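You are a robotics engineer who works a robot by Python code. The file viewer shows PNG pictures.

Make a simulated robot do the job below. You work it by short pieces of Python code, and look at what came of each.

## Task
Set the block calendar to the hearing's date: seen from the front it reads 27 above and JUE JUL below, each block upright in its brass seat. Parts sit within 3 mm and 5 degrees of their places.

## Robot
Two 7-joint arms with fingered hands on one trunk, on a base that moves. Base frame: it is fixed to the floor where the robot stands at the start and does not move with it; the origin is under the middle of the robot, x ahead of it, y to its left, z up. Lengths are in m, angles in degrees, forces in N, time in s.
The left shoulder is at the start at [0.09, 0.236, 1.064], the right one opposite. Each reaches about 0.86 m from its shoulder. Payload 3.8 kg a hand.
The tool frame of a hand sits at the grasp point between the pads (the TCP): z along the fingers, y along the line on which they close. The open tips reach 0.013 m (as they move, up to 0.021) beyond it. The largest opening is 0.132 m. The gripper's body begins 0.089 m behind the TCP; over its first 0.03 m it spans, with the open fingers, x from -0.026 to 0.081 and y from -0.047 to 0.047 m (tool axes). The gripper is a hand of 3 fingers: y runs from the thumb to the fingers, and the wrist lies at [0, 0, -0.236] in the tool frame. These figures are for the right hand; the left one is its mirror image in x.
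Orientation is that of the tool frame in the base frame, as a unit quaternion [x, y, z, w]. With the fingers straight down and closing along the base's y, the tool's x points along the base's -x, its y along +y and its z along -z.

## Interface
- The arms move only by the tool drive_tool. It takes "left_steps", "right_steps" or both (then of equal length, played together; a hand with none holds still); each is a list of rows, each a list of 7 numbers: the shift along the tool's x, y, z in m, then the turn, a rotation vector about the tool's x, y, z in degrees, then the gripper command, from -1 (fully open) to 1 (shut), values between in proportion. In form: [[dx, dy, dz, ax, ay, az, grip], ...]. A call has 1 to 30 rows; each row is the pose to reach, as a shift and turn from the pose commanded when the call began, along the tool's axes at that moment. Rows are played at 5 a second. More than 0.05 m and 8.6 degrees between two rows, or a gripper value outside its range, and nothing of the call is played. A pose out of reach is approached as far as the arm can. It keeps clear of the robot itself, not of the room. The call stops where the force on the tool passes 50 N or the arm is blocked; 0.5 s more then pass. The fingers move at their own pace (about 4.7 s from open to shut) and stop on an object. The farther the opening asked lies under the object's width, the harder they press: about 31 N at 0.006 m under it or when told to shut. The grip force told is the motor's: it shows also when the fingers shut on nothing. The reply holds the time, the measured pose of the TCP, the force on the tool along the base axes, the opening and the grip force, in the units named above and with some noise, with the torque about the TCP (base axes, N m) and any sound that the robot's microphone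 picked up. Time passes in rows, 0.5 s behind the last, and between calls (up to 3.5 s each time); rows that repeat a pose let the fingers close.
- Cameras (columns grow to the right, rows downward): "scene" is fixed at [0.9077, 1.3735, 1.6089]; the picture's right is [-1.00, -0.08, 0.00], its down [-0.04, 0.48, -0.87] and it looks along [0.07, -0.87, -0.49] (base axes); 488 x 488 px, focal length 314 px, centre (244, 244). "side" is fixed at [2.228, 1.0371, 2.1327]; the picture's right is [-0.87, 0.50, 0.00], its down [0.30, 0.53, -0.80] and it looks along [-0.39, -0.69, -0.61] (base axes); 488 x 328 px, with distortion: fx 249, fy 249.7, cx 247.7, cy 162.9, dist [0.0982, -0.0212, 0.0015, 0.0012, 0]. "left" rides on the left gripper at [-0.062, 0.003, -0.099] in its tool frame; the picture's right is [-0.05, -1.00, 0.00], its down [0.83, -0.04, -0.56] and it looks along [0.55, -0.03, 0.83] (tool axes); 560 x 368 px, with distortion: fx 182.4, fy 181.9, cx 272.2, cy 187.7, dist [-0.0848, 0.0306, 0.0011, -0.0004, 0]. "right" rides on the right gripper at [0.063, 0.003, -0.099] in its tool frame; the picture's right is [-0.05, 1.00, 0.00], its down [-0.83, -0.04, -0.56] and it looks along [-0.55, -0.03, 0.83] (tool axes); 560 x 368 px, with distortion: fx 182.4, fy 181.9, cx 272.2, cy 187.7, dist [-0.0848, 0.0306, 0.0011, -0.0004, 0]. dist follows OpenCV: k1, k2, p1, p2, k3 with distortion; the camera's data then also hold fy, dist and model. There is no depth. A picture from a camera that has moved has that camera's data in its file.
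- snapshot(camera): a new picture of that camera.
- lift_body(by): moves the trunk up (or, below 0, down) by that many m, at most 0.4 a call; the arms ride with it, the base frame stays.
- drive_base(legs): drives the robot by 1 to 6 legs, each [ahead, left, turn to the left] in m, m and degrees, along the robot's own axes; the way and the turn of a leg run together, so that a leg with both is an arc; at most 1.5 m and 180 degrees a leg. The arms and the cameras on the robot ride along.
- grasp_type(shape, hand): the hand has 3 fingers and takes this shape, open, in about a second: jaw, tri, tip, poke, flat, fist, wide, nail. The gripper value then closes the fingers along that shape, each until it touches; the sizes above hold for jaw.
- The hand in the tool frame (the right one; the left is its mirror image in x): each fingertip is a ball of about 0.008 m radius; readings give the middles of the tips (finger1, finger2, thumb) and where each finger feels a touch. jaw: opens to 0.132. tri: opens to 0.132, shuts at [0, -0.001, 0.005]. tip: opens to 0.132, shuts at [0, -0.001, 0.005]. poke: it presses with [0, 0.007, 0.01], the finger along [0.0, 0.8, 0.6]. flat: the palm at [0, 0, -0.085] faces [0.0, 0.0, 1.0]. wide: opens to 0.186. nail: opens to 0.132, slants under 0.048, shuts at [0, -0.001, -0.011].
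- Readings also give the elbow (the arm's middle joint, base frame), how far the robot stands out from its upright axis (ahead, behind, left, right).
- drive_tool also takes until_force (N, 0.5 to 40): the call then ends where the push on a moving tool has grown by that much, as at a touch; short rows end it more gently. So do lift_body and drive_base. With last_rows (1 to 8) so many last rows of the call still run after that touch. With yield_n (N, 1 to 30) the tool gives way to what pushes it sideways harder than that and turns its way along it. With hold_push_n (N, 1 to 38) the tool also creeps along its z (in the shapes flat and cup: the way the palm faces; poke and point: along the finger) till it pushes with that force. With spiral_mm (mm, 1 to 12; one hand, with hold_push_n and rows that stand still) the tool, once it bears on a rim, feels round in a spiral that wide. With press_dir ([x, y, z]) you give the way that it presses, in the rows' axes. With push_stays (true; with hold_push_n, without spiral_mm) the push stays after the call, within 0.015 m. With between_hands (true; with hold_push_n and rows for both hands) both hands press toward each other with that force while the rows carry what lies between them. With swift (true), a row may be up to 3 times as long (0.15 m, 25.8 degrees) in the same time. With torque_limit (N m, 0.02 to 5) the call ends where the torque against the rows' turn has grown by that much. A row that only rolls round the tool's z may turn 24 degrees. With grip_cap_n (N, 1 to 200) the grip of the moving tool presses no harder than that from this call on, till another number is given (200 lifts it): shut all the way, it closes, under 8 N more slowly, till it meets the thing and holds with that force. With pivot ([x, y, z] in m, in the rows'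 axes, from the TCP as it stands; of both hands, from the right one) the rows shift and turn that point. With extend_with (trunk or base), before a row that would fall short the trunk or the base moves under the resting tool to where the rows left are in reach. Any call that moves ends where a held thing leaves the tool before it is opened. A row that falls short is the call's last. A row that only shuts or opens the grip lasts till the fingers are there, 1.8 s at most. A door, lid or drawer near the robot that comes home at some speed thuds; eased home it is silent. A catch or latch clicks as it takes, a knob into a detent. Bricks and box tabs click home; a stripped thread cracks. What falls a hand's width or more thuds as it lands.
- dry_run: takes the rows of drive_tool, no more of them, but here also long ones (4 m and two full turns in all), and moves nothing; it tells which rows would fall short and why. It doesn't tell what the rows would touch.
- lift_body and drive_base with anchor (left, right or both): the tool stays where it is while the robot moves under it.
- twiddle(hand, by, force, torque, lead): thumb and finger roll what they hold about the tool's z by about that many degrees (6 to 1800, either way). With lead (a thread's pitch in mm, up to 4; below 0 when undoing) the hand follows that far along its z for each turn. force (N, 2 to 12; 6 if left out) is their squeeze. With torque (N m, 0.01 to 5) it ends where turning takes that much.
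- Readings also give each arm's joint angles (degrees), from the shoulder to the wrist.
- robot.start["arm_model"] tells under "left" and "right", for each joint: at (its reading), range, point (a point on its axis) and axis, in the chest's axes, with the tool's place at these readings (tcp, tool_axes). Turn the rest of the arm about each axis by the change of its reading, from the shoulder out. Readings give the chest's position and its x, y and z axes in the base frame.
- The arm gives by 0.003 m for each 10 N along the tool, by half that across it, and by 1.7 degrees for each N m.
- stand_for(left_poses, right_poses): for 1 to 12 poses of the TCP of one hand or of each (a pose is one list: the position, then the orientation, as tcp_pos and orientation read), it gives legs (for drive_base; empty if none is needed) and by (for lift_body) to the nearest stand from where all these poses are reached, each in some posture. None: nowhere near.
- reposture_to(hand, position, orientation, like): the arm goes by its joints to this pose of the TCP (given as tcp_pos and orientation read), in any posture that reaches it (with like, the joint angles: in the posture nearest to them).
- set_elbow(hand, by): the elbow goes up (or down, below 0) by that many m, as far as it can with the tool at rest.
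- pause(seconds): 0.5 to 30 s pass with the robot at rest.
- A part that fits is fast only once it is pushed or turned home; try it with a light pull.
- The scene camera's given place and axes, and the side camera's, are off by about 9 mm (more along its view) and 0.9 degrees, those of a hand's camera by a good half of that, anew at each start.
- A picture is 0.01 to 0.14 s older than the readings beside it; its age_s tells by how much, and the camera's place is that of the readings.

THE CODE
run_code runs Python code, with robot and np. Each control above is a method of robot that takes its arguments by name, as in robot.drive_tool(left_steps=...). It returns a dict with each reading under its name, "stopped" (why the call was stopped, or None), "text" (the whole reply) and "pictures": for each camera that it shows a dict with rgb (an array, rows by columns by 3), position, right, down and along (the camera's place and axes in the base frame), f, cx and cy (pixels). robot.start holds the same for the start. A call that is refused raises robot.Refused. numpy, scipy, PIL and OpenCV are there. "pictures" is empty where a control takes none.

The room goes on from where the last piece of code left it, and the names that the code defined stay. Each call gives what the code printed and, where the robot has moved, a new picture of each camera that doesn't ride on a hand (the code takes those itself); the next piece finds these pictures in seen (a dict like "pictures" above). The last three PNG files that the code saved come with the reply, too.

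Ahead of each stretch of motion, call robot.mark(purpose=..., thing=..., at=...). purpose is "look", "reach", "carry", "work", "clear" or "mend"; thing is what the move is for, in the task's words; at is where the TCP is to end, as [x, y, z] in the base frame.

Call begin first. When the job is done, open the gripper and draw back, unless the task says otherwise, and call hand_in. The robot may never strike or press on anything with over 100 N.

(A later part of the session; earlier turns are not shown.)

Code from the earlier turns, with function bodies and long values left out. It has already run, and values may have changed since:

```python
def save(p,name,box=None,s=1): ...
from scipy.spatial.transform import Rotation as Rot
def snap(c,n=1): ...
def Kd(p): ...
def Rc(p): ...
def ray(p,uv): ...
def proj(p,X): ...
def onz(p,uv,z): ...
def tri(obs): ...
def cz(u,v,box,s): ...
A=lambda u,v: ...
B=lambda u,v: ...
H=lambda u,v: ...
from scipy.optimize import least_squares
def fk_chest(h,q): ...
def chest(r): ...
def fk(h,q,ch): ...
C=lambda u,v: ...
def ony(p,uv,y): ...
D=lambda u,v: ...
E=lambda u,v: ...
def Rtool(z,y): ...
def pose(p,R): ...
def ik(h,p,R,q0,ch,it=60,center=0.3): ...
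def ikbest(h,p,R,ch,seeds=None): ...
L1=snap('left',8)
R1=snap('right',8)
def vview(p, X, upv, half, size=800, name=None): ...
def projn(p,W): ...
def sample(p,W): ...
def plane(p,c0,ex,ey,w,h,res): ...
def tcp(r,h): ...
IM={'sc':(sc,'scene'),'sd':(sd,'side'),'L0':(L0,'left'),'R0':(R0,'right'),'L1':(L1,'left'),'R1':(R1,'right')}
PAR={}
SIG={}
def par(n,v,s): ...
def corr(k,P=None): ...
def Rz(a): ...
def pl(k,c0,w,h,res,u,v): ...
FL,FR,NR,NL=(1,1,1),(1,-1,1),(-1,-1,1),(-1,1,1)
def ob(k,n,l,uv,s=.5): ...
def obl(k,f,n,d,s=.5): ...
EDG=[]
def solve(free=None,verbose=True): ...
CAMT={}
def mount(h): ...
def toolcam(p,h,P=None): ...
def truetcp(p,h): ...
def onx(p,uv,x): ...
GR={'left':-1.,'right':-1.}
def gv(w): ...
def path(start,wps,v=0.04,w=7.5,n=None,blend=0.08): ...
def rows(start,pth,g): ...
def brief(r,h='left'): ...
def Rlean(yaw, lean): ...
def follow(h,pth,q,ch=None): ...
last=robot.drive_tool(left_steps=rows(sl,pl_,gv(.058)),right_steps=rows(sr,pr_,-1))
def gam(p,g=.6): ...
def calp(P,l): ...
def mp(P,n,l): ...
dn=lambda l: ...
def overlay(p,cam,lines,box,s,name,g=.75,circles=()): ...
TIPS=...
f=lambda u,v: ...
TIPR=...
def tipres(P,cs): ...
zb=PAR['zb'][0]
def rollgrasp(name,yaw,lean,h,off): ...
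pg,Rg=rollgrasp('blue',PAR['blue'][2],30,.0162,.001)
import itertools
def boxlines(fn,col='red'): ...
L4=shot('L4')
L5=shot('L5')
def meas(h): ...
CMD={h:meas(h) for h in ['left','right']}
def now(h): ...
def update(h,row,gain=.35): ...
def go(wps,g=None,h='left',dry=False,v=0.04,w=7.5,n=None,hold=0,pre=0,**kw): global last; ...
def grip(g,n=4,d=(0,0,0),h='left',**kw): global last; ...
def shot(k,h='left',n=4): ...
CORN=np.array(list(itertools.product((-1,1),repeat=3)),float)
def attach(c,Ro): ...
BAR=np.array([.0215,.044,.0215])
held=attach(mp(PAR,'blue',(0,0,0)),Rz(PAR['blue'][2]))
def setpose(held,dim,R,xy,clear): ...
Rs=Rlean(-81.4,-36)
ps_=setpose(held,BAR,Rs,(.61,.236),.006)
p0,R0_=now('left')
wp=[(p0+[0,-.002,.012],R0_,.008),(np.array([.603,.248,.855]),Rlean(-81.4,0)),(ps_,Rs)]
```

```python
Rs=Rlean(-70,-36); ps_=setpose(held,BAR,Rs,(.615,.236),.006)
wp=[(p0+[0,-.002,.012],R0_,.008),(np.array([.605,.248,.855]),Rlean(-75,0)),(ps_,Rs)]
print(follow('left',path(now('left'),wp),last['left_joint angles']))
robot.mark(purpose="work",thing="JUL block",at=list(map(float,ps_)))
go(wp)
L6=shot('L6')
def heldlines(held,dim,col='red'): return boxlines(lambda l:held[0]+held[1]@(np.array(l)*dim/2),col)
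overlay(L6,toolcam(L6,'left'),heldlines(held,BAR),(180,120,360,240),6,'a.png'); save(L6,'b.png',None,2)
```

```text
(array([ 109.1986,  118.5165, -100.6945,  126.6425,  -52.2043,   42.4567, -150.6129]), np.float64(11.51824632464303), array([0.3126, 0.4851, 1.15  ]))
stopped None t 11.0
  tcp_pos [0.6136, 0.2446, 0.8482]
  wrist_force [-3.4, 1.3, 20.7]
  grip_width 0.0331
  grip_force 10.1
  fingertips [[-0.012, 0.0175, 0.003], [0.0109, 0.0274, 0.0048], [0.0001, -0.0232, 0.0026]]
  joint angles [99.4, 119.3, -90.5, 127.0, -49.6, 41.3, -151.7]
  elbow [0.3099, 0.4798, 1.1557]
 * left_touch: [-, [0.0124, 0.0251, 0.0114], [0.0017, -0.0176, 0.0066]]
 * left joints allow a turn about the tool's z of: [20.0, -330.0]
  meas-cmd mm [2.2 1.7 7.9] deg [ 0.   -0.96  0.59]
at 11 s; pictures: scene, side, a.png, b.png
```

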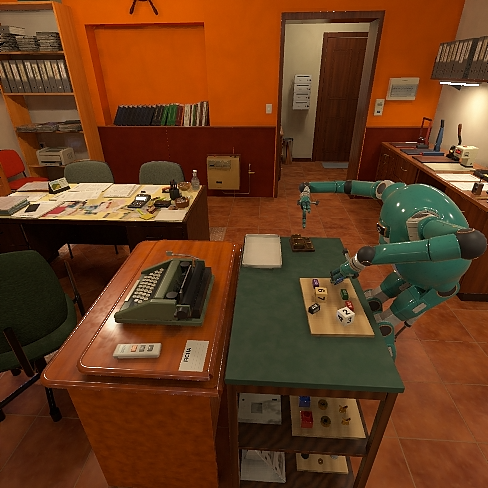

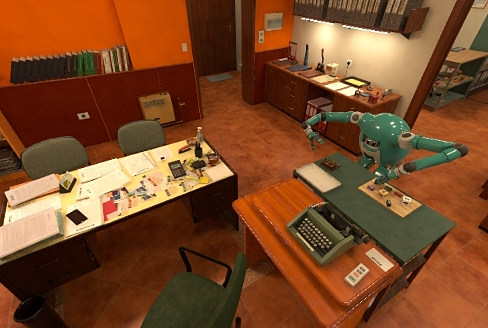

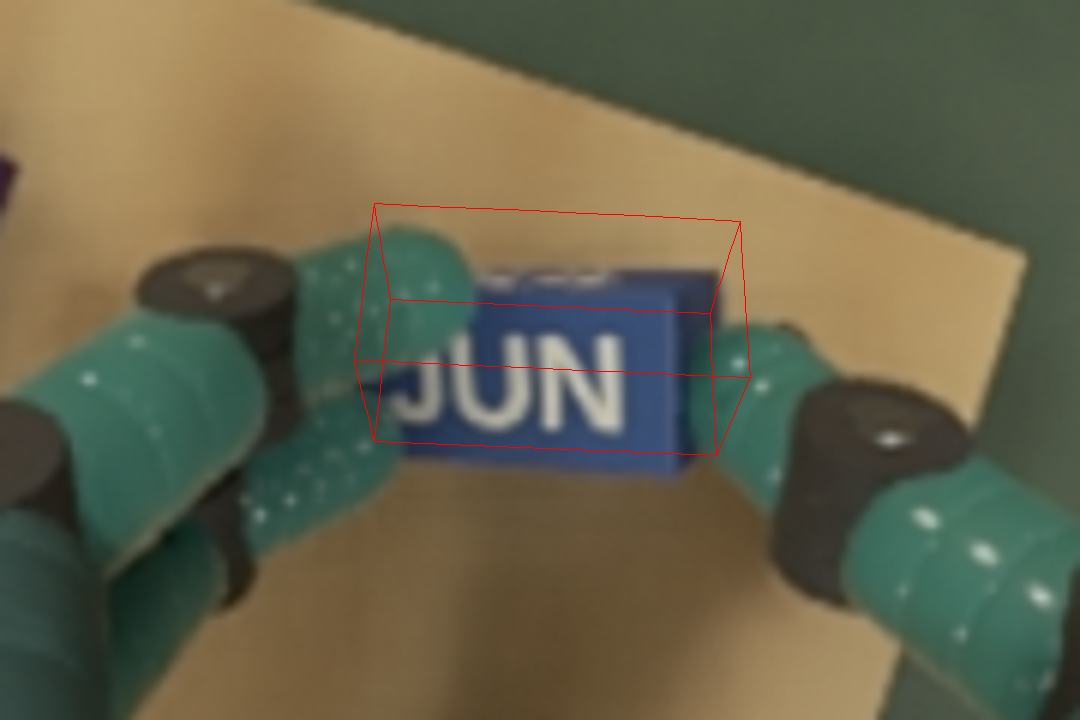

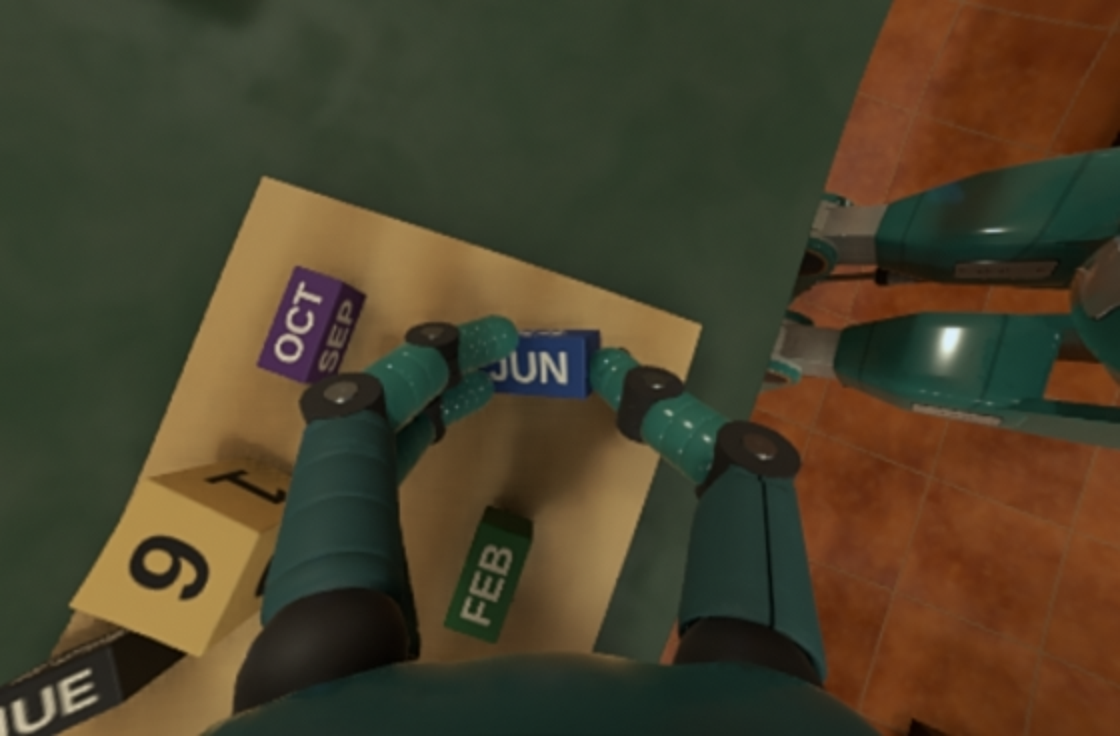

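```python
def fitbox(cam,dim,init,pts,edges=(),sig=(.01,.5)):
    def res(x):
        R=Rot.from_rotvec(x[3:]).as_matrix()@init[1]; c=init[0]+x[:3]; F=lambda l:c+R@(np.array(l)*dim/2)
        o=[projn(cam,F(l))-uv for l,uv in pts]
        for a,b,uv in edges:
            nrm=np.cross(F(a)-cam['position'],F(b)-cam['position']); o.append([182*ray(cam,uv)@nrm/np.linalg.norm(nrm)])
        return np.concatenate(o+[x[:3]/sig[0]*.4,x[3:]/sig[1]*.4])
    s_=least_squares(res,np.zeros(6),x_scale=[.001]*3+[.02]*3); print('res',s_.fun.round(1))
    return init[0]+s_.x[:3],Rot.from_rotvec(s_.x[3:]).as_matrix()@init[1]
f=lambda u,v: np.array(cz(u,v,(180,120),6))
h6=fitbox(toolcam(L6,'left'),BAR,(held[0],Rot.from_rotvec([0,1,0]).as_matrix()@held[1]),[(FR,f(672,288)),(NR,f(675,477)),(dn(FR),f(720,268))],[(NR,NL,f(400,455)),(FR,FL,f(478,290)),(dn(FR),dn(FL),f(478,272)),(NR,dn(NR),f(700,458)),(dn(FR),dn(NR),f(722,320))])
print(h6); p,R=now('left'); print(p+R@h6[0],R@h6[1]); print((p+(h6[0]+(CORN*BAR/2)@h6[1].T)@R.T))
print('tips in bar',(np.array(last['left_fingertips'])-h6[0])@h6[1])
print('tips in bar before',(np.array(L5['r']['left_fingertips'])-held[0])@held[1])
overlay(L6,toolcam(L6,'left'),heldlines(h6,BAR),(180,120,360,240),6,'a.png',circles=[(np.array(X),.008) for X in last['left_fingertips']])
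R6=snap('right',4); save(gam(R6),'b.png',(325,5,405,85),10)
save(gam(snap('scene',6)),'c.png',(315,255,375,305),16)
```

```text
res [-0.1  0.1  0.2 -0.1  0.2  0.2  0.4 -0.2 -0.2  0.4  0.   0.2  0.1  0.1  0.3 -0.1 -0.2]
(array([0.0027, 0.0029, 0.0122]), array([[-0.9285,  0.227 , -0.294 ],
       [ 0.0909,  0.9063,  0.4127],
       [ 0.3601,  0.3564, -0.8621]]))
[0.6183 0.2414 0.8374] [[ 0.4194  0.8645  0.2771]
 [-0.8694  0.2946  0.3967]
 [ 0.2613 -0.4073  0.8751]]
[[0.5918 0.24   0.8341]
 [0.5977 0.2485 0.8529]
 [0.6298 0.253  0.8162]
 [0.6357 0.2615 0.835 ]
 [0.6008 0.2213 0.8397]
 [0.6067 0.2298 0.8585]
 [0.6388 0.2343 0.8218]
 [0.6448 0.2428 0.8406]]
tips in bar [[ 0.0116  0.0066  0.0183]
 [-0.0081  0.0214  0.0141]
 [-0.0035 -0.0277 -0.0018]]
tips in bar before [[ 0.0107  0.0295  0.0004]
 [-0.0105  0.0283  0.0123]
 [ 0.     -0.0302  0.0055]]
at 11 s; pictures: a.png, b.png, c.png
```

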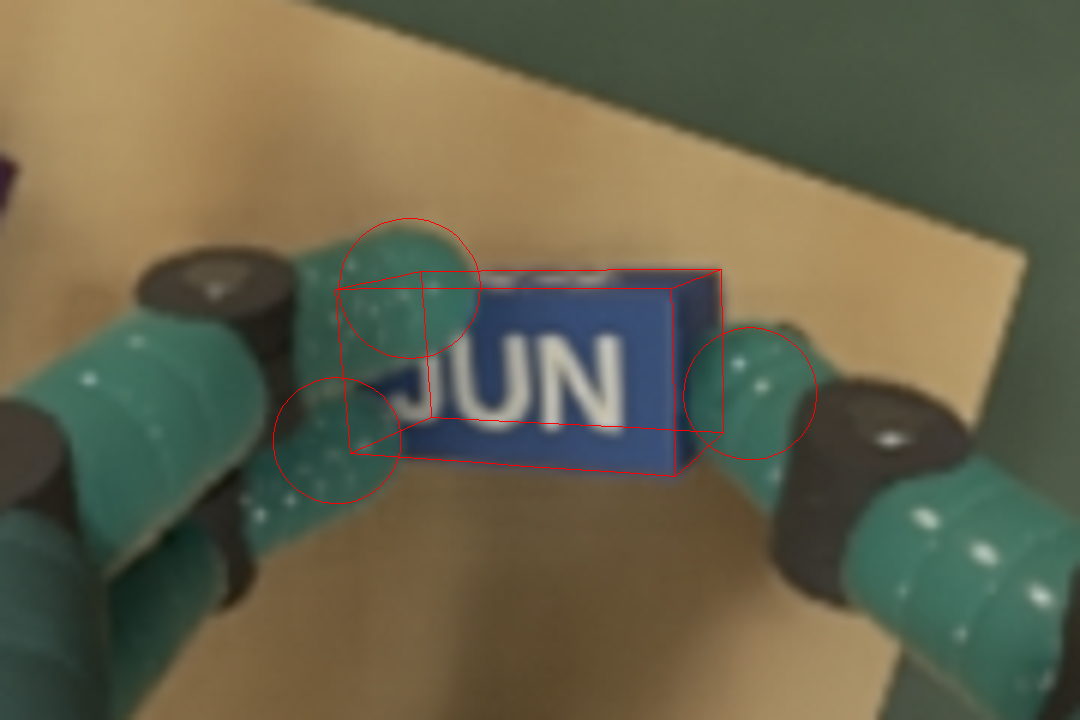

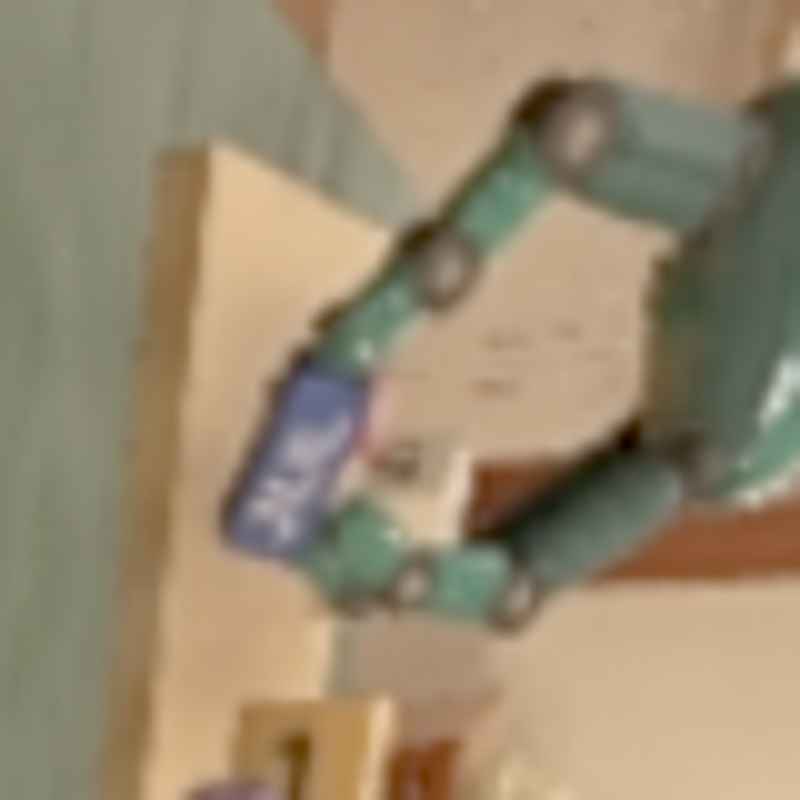

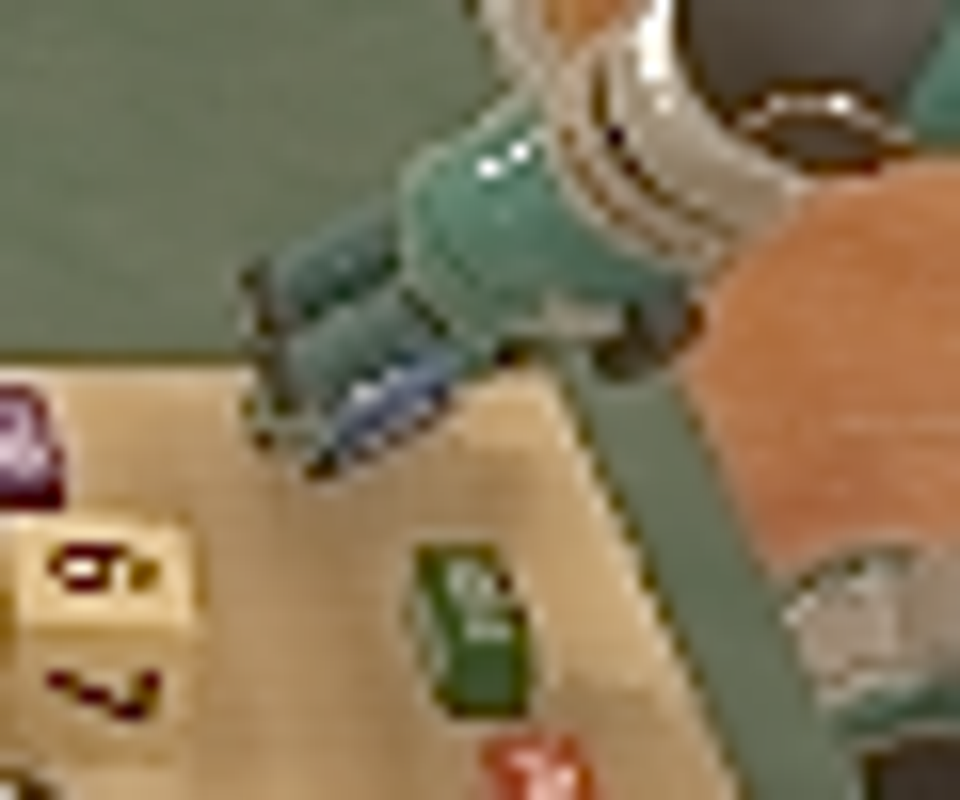

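```python
pm,Rm=now('left'); CMD['left']=(ps_.copy(),Rs.copy())
zax=(Rm@h6[1])[:,2]; ax=np.cross(zax,[0,0,1]); ax=ax/np.linalg.norm(ax)*np.arccos(zax[2]); piv=np.array([.6298,.253,.8162])
def lev(fr): Q=Rot.from_rotvec(ax*fr).as_matrix(); return piv+Q@(pm-piv)+[0,0,.0003],Q@Rm
wp=[lev(0)+(.004,),lev(.6)]
print(lev(.6)[0]); go(wp,dry=True,w=5);
```

```text
[0.6084 0.2377 0.8428]
8 every row is in reach
left fingertips at the last pose, as now bent (base frame): [[0.629, 0.232, 0.849], [0.633, 0.255, 0.839], [0.589, 0.229, 0.833]]
(array([  95.639 ,  121.1702,  -84.0573,  140.7404,  -86.2573,   36.0951, -122.2864]), np.float64(3.2596058178256726), array([0.3004, 0.4804, 1.1664]))
at 11 s; pictures: scene, side
```

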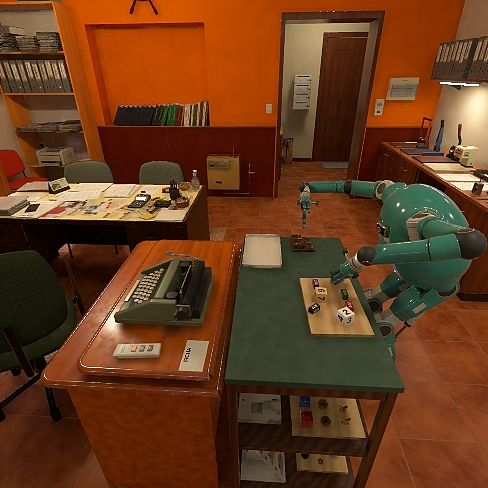

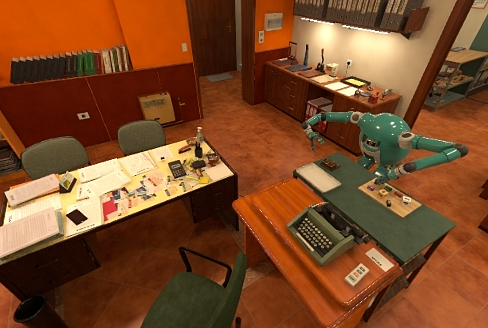

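```python
wp=[lev(0)+(.004,),lev(.6)]
robot.mark(purpose="mend",thing="JUL block",at=list(map(float,wp[-1][0])))
go(wp,w=5,hold=2,g=lambda n:[1]*(n-2)+[gv(.064)]*2)
L7=shot('L7'); save(gam(L7,.8),'a.png',(180,120,360,240),6); save(L7,'b.png',None,2)
```

```text
stopped None t 13.9
  tcp_pos [0.6109, 0.2371, 0.8412]
  wrist_force [-0.3, 0.2, 0.4]
  grip_width 0.0641
  grip_force 0.0
  fingertips [[-0.0122, 0.0393, 0.0049], [0.0119, 0.0413, 0.0049], [0.0001, -0.041, 0.0043]]
  joint angles [98.2, 120.8, -86.2, 140.5, -86.6, 36.9, -121.7]
  elbow [0.302, 0.4799, 1.1647]
 * left_mean force: [-0.02, -0.06, -0.5]
 * right_mean force: [0.13, 0.1, -0.36]
 * left joints allow a turn about the tool's z of: [50.0, -290.0]
  meas-cmd mm [ 2.7 -0.5 -1.3] deg [-0.07  0.28  0.33]
at 14 s; pictures: scene, side, a.png, b.png
```

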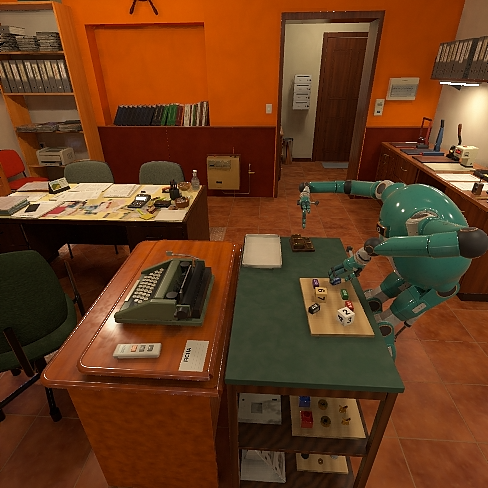

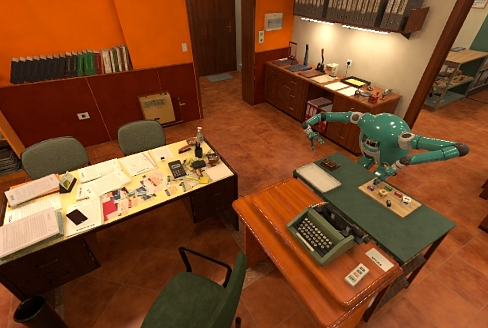

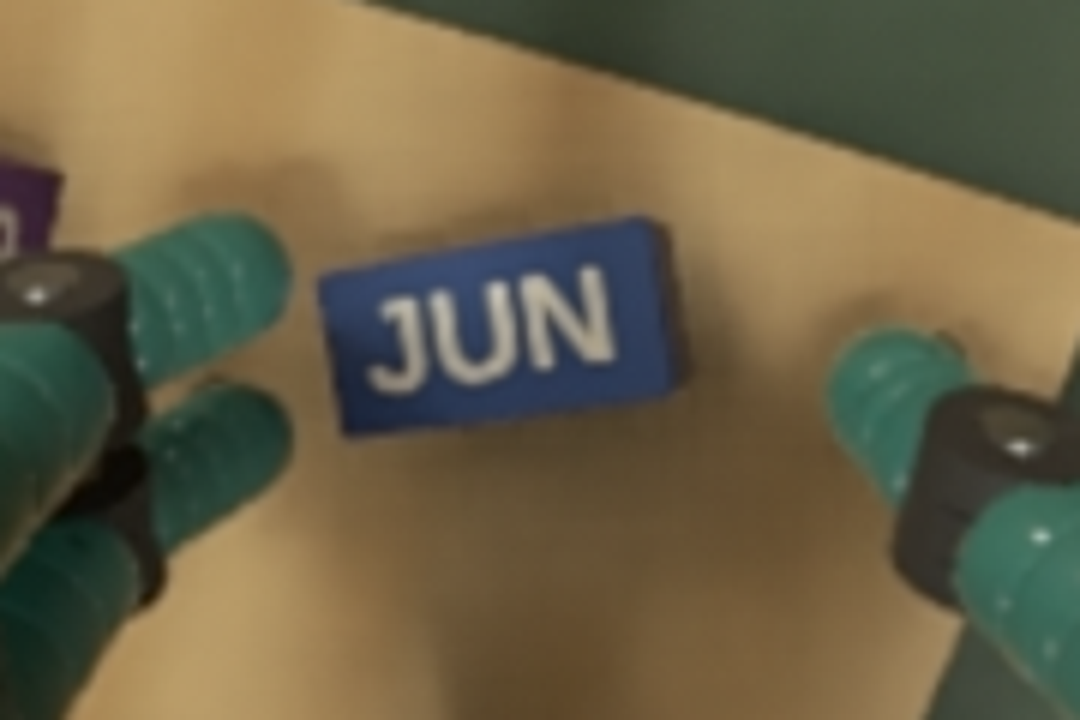

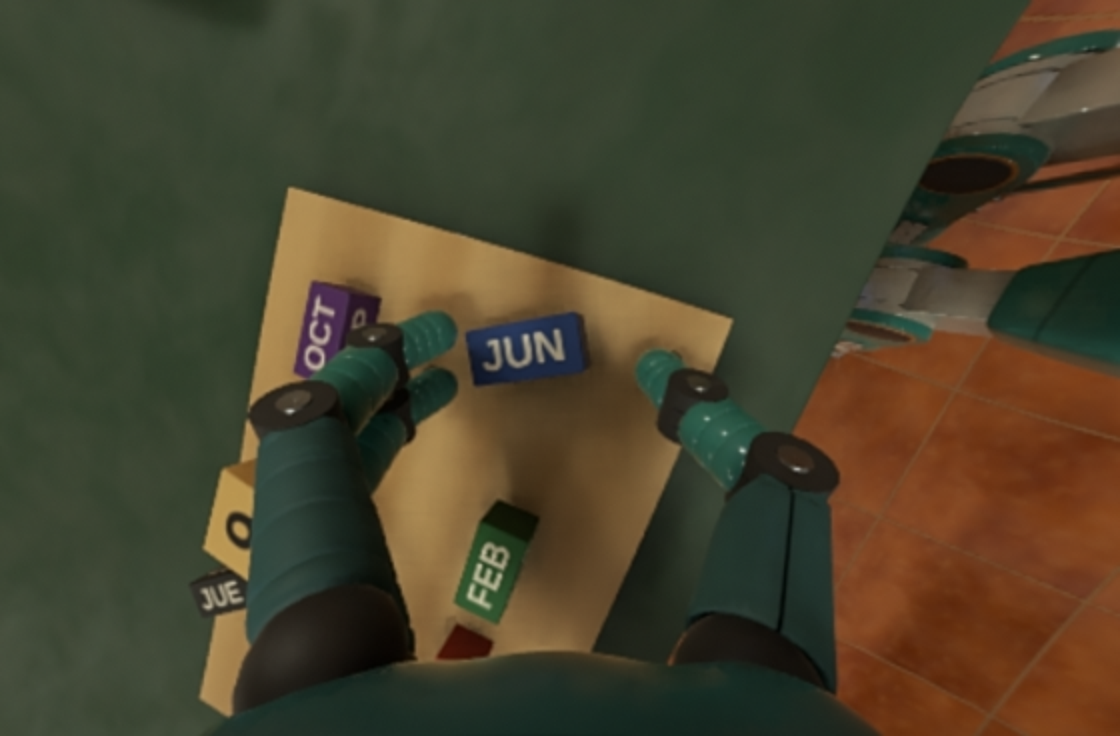

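```python
F6=lambda u,v: np.array(cz(u,v,(180,120),6))
par('blue2',[.62,.24,-62],[.05,.05,20])
obl('L7',F6,'blue2',{FL:(317,276),FR:(650,213),NR:(672,395),NL:(343,439)},.4)
obl('L7',H,'board',{FR:(289,187),NR:(733,319),FL:(199,697)},.5)
obl('L7',H,'purple',{FR:(312,281),NR:(351,289),dn(NR):(381,297),FL:(294,371)},.6)
obl('L7',H,'green',{FR:(481,521),NR:(531,541),NL:(498,623),FL:(455,602)},.6)
obl('L6',H,'board',{FR:(263,177),NR:(702,324)},.5)
obl('L6',H,'purple',{FR:(295,266),NR:(340,279),dn(NR):(365,294),FL:(257,366),NL:(305,383)},.6)
obl('L6',H,'green',{FR:(479,526),NR:(531,541),NL:(496,643),FL:(444,625)},.6)
obl('L6',H,'yellow',{FR:(146,476),FL:(70,606),NL:(200,657)},.6)
obl('L4',F6,'blue',{dn(FL):(375,222),dn(FR):(738,238),FL:(359,383),FR:(745,393),NL:(374,459),NR:(716,473)},.4)
solve()
```

```text
rms 0.678903611599495
cam_scene [-0.001  -0.0037 -0.0104 -0.0087  0.0102 -0.0047] +- [0.0061 0.0062 0.0067 0.0046 0.0045 0.0059]
cam_side [ 0.0022 -0.0012  0.0065 -0.0021 -0.0046  0.0015] +- [0.0076 0.0076 0.0122 0.0049 0.0042 0.0069]
cam_left [-0.0009 -0.0011 -0.011  -0.0054 -0.0053 -0.0037] +- [0.0006 0.0005 0.0006 0.0019 0.002  0.0022]
cam_right [ 0.0014  0.0057 -0.0084 -0.0013 -0.0028 -0.0113] +- [0.0008 0.0008 0.001  0.0025 0.0024 0.0023]
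zb [0.8136] +- [0.0006]
board [0.6545 0.3701 3.4572 0.2209 0.3414] +- [0.0007 0.0007 0.1255 0.0007 0.0009]
cube [0.0437] +- [0.0002]
bar [0.0434 0.0213] +- [0.0002 0.0001]
black [  0.7338   0.4248 -46.1866] +- [0.0008 0.0008 0.8852]
blue [  0.5896   0.2742 -81.0818] +- [0.0006 0.0006 0.4293]
green [0.6015 0.3276 3.5859] +- [0.0006 0.0006 0.3964]
red [0.5974 0.4027 3.1598] +- [0.0007 0.0008 0.8028]
yellow [ 0.7019  0.3517 -1.9275] +- [0.0007 0.0006 0.3766]
white [  0.6276   0.4734 -58.7231] +- [0.0008 0.0008 0.5119]
cal [ 0.7098 -0.1141  6.7131] +- [0.0009 0.001  0.2749]
cald [0.0504 0.0276 0.0517 0.06  ] +- [0.0005 0.001  0.0019 0.0007]
purple [0.7118 0.2631 3.8967] +- [0.0007 0.0006 0.3208]
plate [-0.0212  0.0924  0.0618  0.014   0.8145] +- [0.0005 0.0012 0.0007 0.0008 0.0009]
step [0.0337 0.0877 0.0554 0.0235] +- [0.0008 0.0014 0.0011 0.0006]
cheek [0.0091 0.0147 0.0255] +- [0.0006 0.0004 0.0006]
lip [0.0093] +- [0.0011]
blue2 [  0.6222   0.2345 -59.0334] +- [0.0006 0.0005 0.4445]
at 14 s; pictures: none, as the robot has not moved
```

```python
zb=PAR['zb'][0]; zt=PAR['plate'][4]-PAR['plate'][3]+.0005
print('table z from board edge',tri([(corr('L3'),cz(838,75,(190,55),6)),(corr('R3'),cz(162,152,(325,5),10))]))
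SK=11.3; PM=np.array([.006,0,.0045])
def pinch(c,yaw,lean):
    R=Rlean(yaw,lean)@Rz(SK); return np.array(c)-R@PM,R
def boxdist(X,c,Ro,dim):
    d=np.abs((np.atleast_2d(X)-c)@Ro)-dim/2; return np.linalg.norm(np.maximum(d,0),axis=1)+np.minimum(d.max(1),0)
b=PAR['blue2']; cb=mp(PAR,'blue2',(0,0,0)); cp=np.r_[b[:2],zb+.0125]+Rz(b[2])@[.003,0,0]
pg,Rg=pinch(cp,b[2],0)
wp=[pinch(cp+[0,0,.012],b[2],-4),(pg,Rg,.008)]
pth=go(wp,dry=True)
ft=np.array(last['left_fingertips'])
for p,R in pth: W=p+ft@R.T; print((boxdist(W,cb,Rz(b[2]),BAR)-.009).round(4),(W[:,2]-zb-.009).round(4))
for yaw,xy in [(-60,(.69,.05)),(-70,(.68,.05)),(-50,(.70,.05))]:
    go(wp+[pinch(cp+[0,0,.02],b[2],0),pinch([*xy,zt+.025],yaw,-68)],dry=True)
```

```text
table z from board edge (array([0.5554, 0.1921, 0.8015]), [array([-0.2, -0.1]), array([ 0. , -0.1])])
7 every row is in reach
left fingertips at the last pose, as now bent (base frame): [[0.666, 0.228, 0.825], [0.66, 0.251, 0.825], [0.587, 0.212, 0.826]]
(array([ 103.6023,   94.2889,  -77.3277,  127.5119,  -84.4246,   78.5636, -102.8575]), np.float64(4.116716586069003), array([0.4438, 0.4569, 1.1232]))
[0.0085 0.0061 0.016 ] [0.0291 0.0203 0.0066]
[0.0079 0.0073 0.0143] [0.0255 0.0187 0.0091]
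[0.0093 0.0087 0.0127] [0.0219 0.0172 0.0118]
[0.0119 0.0101 0.0112] [0.0181 0.0155 0.014 ]
[0.0129 0.0106 0.0104] [0.0119 0.0108 0.0111]
[0.013  0.0107 0.0104] [0.0059 0.0056 0.0061]
[0.013  0.0107 0.0104] [0.0031 0.0031 0.0037]
17 every row is in reach
left fingertips at the last pose, as now bent (base frame): [[0.725, 0.059, 0.848], [0.726, 0.07, 0.827], [0.654, 0.03, 0.824]]
(array([  58.655 ,   86.8139,  -54.3433,  129.3167, -126.0772,    4.2731,  -84.0479]), np.float64(4.150160626213079), array([0.4195, 0.4733, 1.0226]))
17 every row is in reach
left fingertips at the last pose, as now bent (base frame): [[0.716, 0.053, 0.848], [0.719, 0.063, 0.827], [0.641, 0.037, 0.824]]
(array([  47.8469,   81.4484,  -37.8996,  123.1644,  -55.5289,   19.5972, -159.4599]), np.float64(4.157123568634233), array([0.4066, 0.473 , 0.9874]))
17 every row is in reach
left fingertips at the last pose, as now bent (base frame): [[0.733, 0.065, 0.848], [0.732, 0.076, 0.827], [0.668, 0.024, 0.824]]
(array([  43.2111,   77.2125,  -35.2476,  133.4814, -150.0015,   20.9806,  -63.0568]), np.float64(4.154874933908559), array([0.3983, 0.4692, 0.9606]))
at 14 s; pictures: scene, side
```

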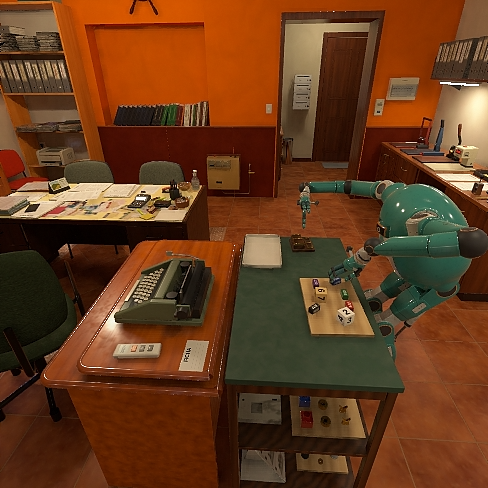

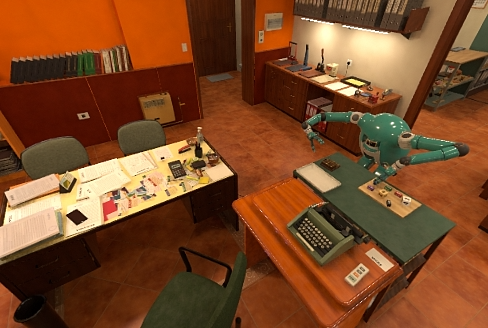

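```python
zt=.8014
robot.mark(purpose="reach",thing="JUL block",at=list(map(float,pg)))
go(wp,g=lambda n:[gv(.064)]*(n-2)+[gv(.056)]*2)
L8=shot('L8')
p,R=now('left'); print('tips in bar',(p+np.array(last['left_fingertips'])@R.T-cb)@Rz(b[2]))
overlay(L8,corr('L8'),boxlines(lambda l:mp(PAR,'blue2',l)),(180,120,360,240),6,'a.png')
```

```text
stopped None t 15.8
  tcp_pos [0.6243, 0.2269, 0.829]
  wrist_force [0.6, -0.1, -0.2]
  grip_width 0.0541
  grip_force 0.1
  fingertips [[-0.012, 0.0346, 0.0048], [0.0121, 0.0346, 0.005], [0.0003, -0.0358, 0.0046]]
  joint angles [104.0, 94.0, -78.0, 127.6, -84.5, 78.2, -102.3]
  elbow [0.4457, 0.4572, 1.1226]
 * left joints allow a turn about the tool's z of: [70.0, -270.0]
  meas-cmd mm [-0.6 -1.  -1.5] deg [-0.16  0.08  0.25]
tips in bar [[ 0.0276  0.03    0.001 ]
 [ 0.0039  0.0347  0.0008]
 [ 0.0018 -0.0366  0.0012]]
at 16 s; pictures: scene, side, a.png
```

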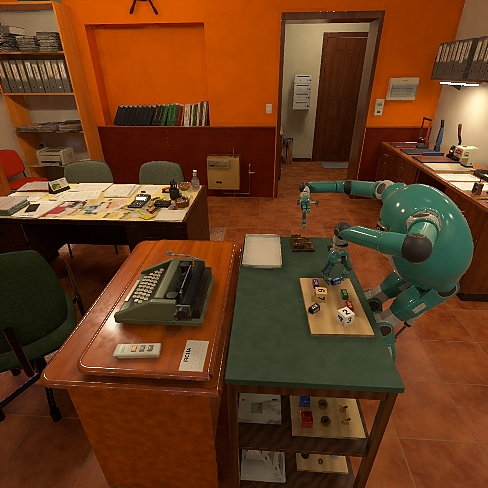

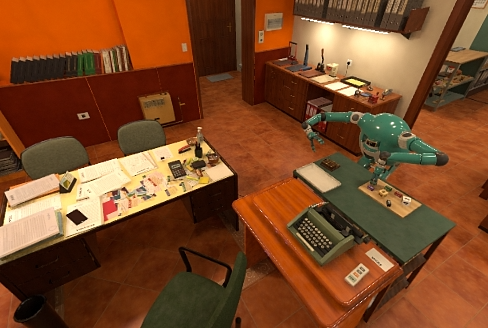

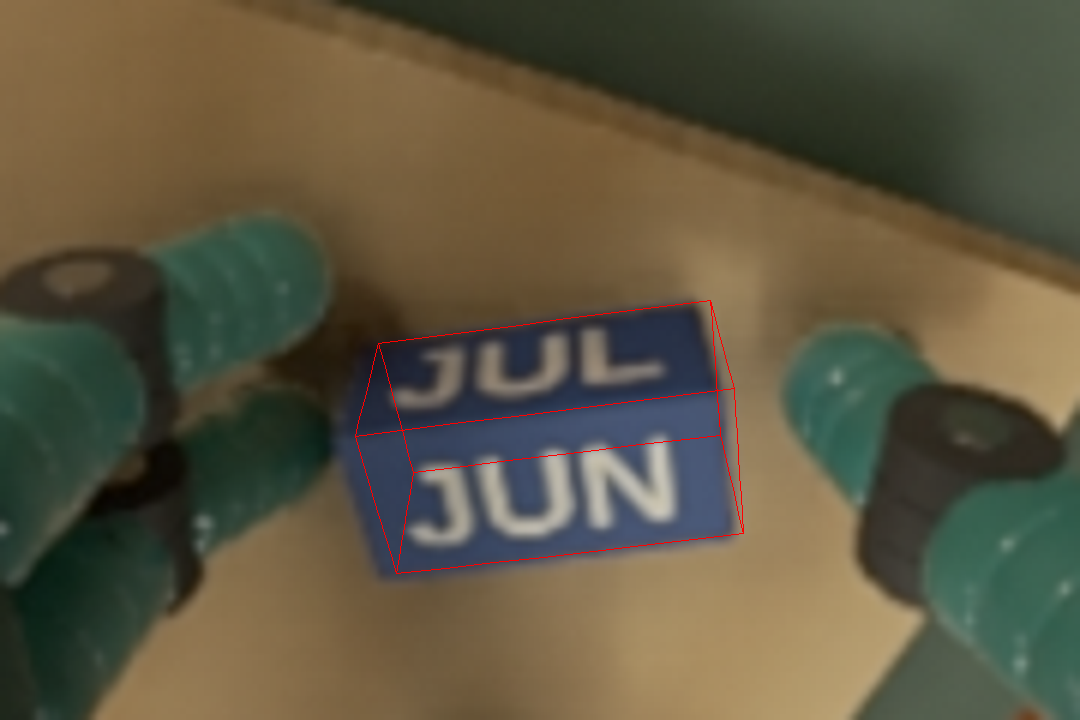

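```python
def shot(k,h='left',n=4):
    p=snap(h,n); p['r']=last
    t,R=tcp(last,h); CAMT[h].append((R.T@(p['position']-t),Rc(p)@R))
    t,R=meas(h); p['tcp']=(t,R); mt,mR=mount(h); p['position']=t+R@mt; p['right'],p['down'],p['along']=mR@R.T
    IM[k]=(p,h); par('im_'+k,np.zeros(6),[.0005]*3+[.002]*3); return p
SIG['im_L7'][:3]=.0015
L8=shot('L8')
obl('L8',F6,'blue2',{dn(FL):(363,342),dn(FR):(699,299),FL:(336,436),FR:(718,388),NL:(380,581),NR:(730,538)},.4)
grip(gv(.034),3,now('left')[1][:,1]*.0015,grip_cap_n=10)
L9=shot('L9'); save(gam(L9,.8),'a.png',(180,120,360,240),6)
q=last['left_joint angles']
for yaw,xy in [(-85,(.66,.05)),(-80,(.64,.05)),(-70,(.62,.04)),(-35,(.72,.06)),(-20,(.75,.05))]:
    print(yaw,xy,follow('left',path(now('left'),[pinch(cp+[0,0,.02],b[2],0),pinch([*xy,zt+.025],yaw,-68)]),q))
```

```text
stopped None t 16.9
  tcp_pos [0.6262, 0.2274, 0.83]
  wrist_force [-0.2, 0.4, 1.4]
  grip_width 0.0383
  grip_force 10.2
  fingertips [[-0.0117, 0.0213, 0.0032], [0.0113, 0.0287, 0.0047], [-0.0008, -0.026, 0.0036]]
  joint angles [104.0, 94.2, -77.9, 127.2, -84.3, 78.2, -102.9]
  elbow [0.4426, 0.4584, 1.1234]
 * left_mean force: [-0.25, -0.16, -0.12]
 * left_touch: [-, [0.0107, 0.0242, 0.0048], [0.0024, -0.0201, 0.0025]]
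 * right_mean force: [-0.05, 0.1, -0.03]
 * left joints allow a turn about the tool's z of: [70.0, -270.0]
  meas-cmd mm [-0.1  0.8  0. ] deg [-0.16  0.02  0.12]
-85 (0.66, 0.05) (array([  41.8204,   68.4095,  -21.1769,  114.6426,  -56.8948,   48.1158, -165.9319]), np.float64(1.088991679149018), array([0.4023, 0.4522, 0.9205]))
-80 (0.64, 0.05) (array([  37.1396,   74.927 ,  -22.8154,  122.5942,  -56.5589,   36.3198, -163.951 ]), np.float64(1.400474971911592), array([0.3823, 0.4705, 0.948 ]))
-70 (0.62, 0.04) (array([  43.7787,   88.1101,  -41.3142,  134.9486,  -61.0094,    9.3068, -155.1669]), np.float64(5.432582510863284), array([0.3873, 0.4844, 1.0166]))
-35 (0.72, 0.06) (array([  35.3009,   59.6452,  -23.2824,  137.1372, -160.3105,   43.8458,  -62.2244]), np.float64(0.48776554459365684), array([0.3771, 0.4324, 0.87  ]))
-20 (0.75, 0.05) (array([  39.6744,   41.4179,  -25.1055,  136.7787, -164.    ,   65.5471,  -60.2594]), np.float64(-82.65473008331855), array([0.3953, 0.3562, 0.8011]))
at 17 s; pictures: scene, side, a.png
```

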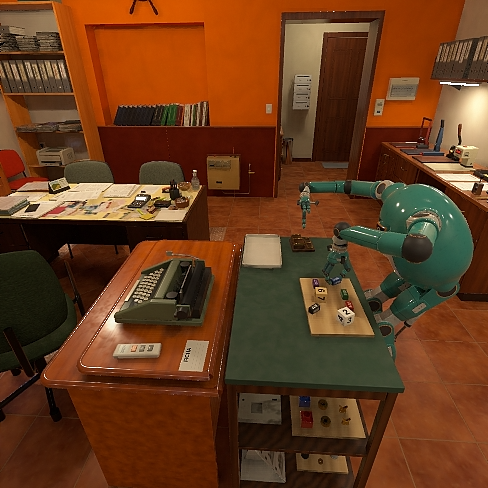

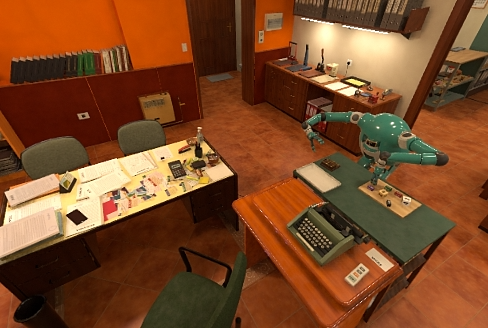

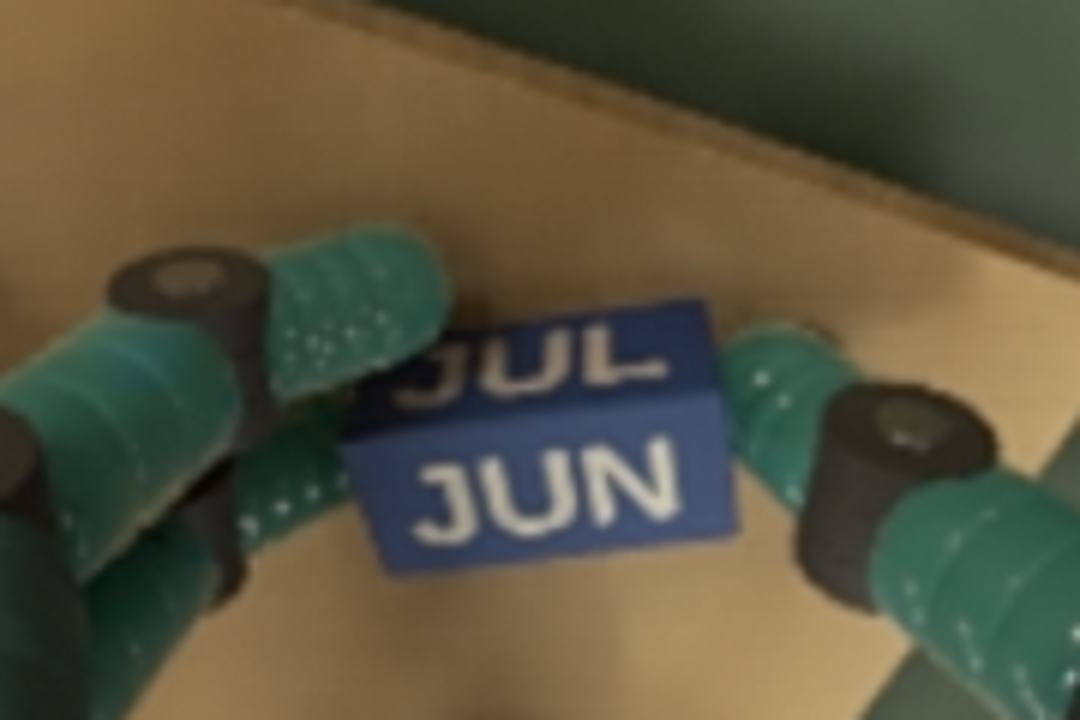

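```python
BAR=np.array([.0215,.0437,.0215])
held=fitbox(toolcam(L9,'left'),BAR,attach(cb,Rz(b[2])),[(dn(FR),F6(704,298)),(FL,F6(340,444)),(FR,F6(724,390)),(NL,F6(386,577)),(NR,F6(737,534))])
print(held)
def setpose(held,dim,R,xy,z):
    W=(held[0]+(CORN*dim/2)@held[1].T)@R.T; c=R@held[0]
    return np.array([xy[0]-c[0],xy[1]-c[1],z-W[:,2].min()])
Rs=pinch(cp,-72,-69)[1]; ps_=setpose(held,BAR,Rs,(.70,.05),zt+.010)
wp=[pinch(cp+[0,-.003,.022],b[2],0)+(.012,),pinch([.69,.065,.852],-71,-62),(ps_,Rs,.018)]
go(wp,dry=True)
robot.mark(purpose="work",thing="JUL block",at=list(map(float,ps_)))
go(wp)
L10=shot('L10')
overlay(L10,toolcam(L10,'left'),heldlines(held,BAR),(180,120,360,240),6,'a.png'); save(L10,'b.png',None,2)
```

```text
res [-0.3 -0.3  0.  -0.3  0.   0.2  0.2  0.2  0.   0.3 -0.   0.1 -0.   0.  -0.  -0. ]
(array([0.0086, 0.0012, 0.0049]), array([[-0.9769,  0.2122,  0.026 ],
       [ 0.2124,  0.9772,  0.0042],
       [-0.0245,  0.0096, -0.9997]]))
14 every row is in reach
left fingertips at the last pose, as now bent (base frame): [[0.717, 0.048, 0.848], [0.727, 0.058, 0.827], [0.673, 0.042, 0.829]]
(array([  46.6941,   75.4199,  -32.0409,  117.5865,  -56.8766,   27.7732, -160.2035]), np.float64(8.663343415534456), array([0.4117, 0.4629, 0.9574]))
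stopped None t 20.2
  tcp_pos [0.6964, 0.0501, 0.8342]
  wrist_force [-0.6, 0.8, -0.2]
  grip_width 0.0344
  grip_force 5.7
  fingertips [[-0.0116, 0.0193, 0.0041], [0.0115, 0.029, 0.0063], [0.0001, -0.0259, 0.0043]]
  joint angles [56.1, 81.2, -46.2, 118.1, -41.9, 20.9, -172.2]
  elbow [0.4269, 0.4674, 0.9952]
 * left_touch: [-, [0.0101, 0.0239, 0.0056], [0.0019, -0.0189, 0.0038]]
 * left joints allow a turn about the tool's z of: [20.0, -360.0]
  meas-cmd mm [-0.1 -0.3 -0.1] deg [0.11 0.21 0.28]
at 20 s; pictures: scene, side, a.png, b.png
```

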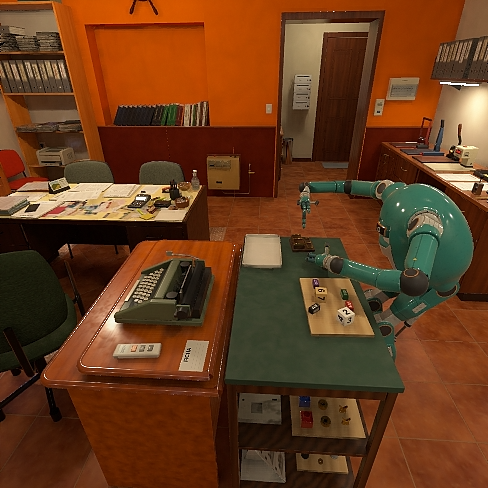

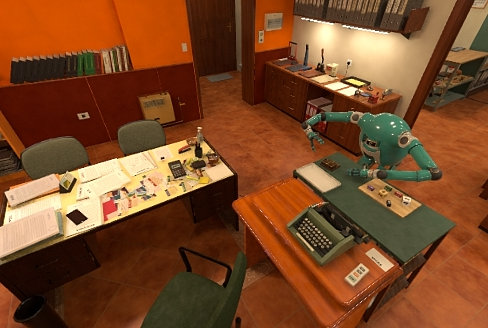

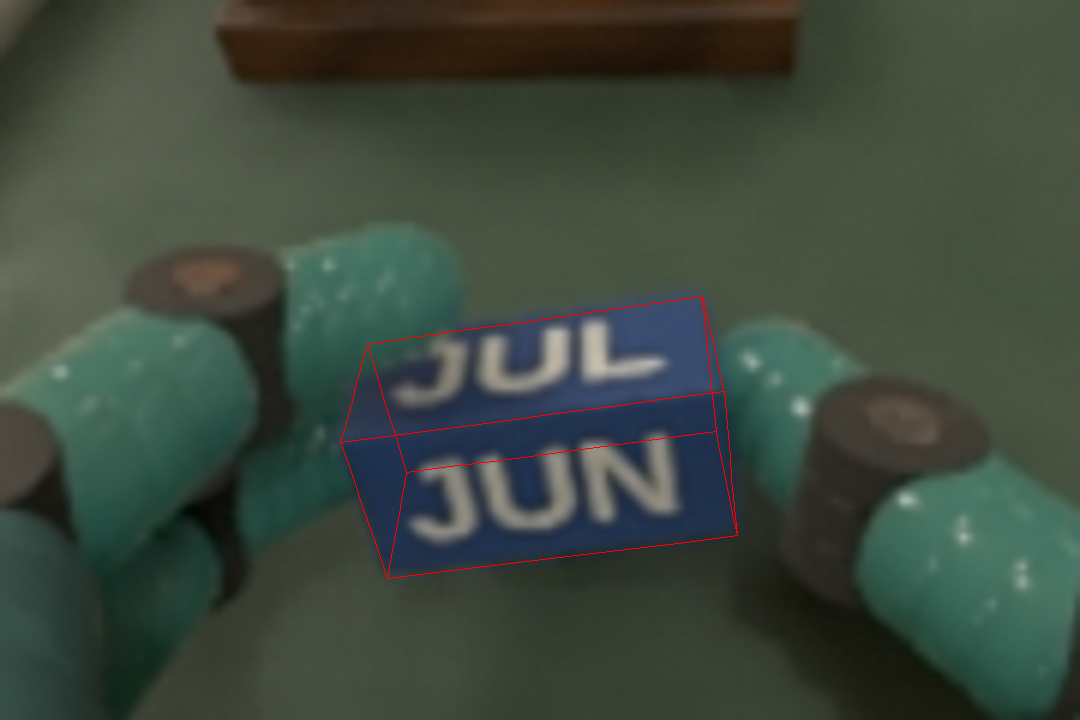

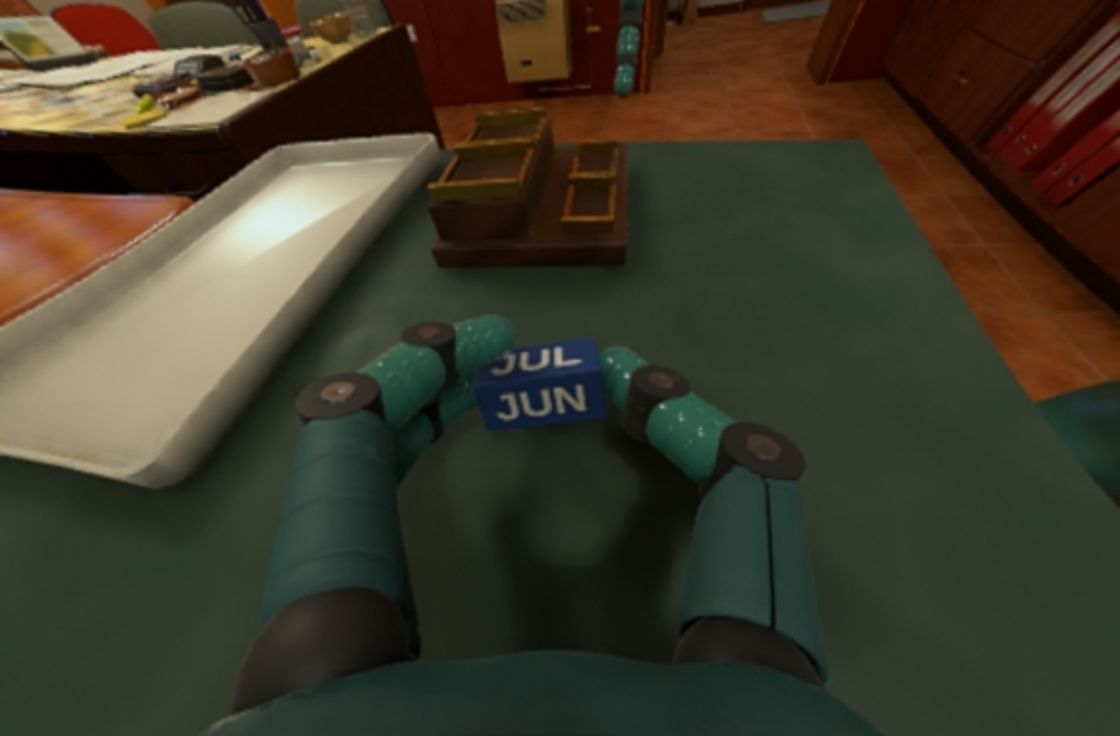

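```python
pd_=ps_-[0,0,.010]
robot.mark(purpose="work",thing="JUL block",at=list(map(float,pd_)))
go([(pd_,Rs,.007)],hold=2,g=lambda n:[GR['left']]*(n-2)+[gv(.058)]*2)
L11=shot('L11'); save(gam(L11,.8),'a.png',(180,120,360,240),6); save(gam(L11,.55),'b.png',(205,40,325,140),9)
```

```text
stopped None t 22.1
  tcp_pos [0.6956, 0.0514, 0.825]
  wrist_force [-0.4, 0.7, -0.4]
  grip_width 0.0568
  grip_force 0.1
  fingertips [[-0.0118, 0.0363, 0.0057], [0.0122, 0.0377, 0.0066], [-0.0002, -0.0379, 0.0034]]
  joint angles [52.7, 78.9, -42.4, 116.9, -45.8, 23.1, -170.5]
  elbow [0.4232, 0.4692, 0.9772]
 * left_mean force: [-0.28, 0.4, 0.26]
 * right_mean force: [0.25, 0.11, -0.06]
 * left joints allow a turn about the tool's z of: [20.0, -360.0]
  meas-cmd mm [-0.3  0.8 -0.7] deg [ 0.13  0.23 -0.23]
at 22 s; pictures: scene, side, a.png, b.png
```

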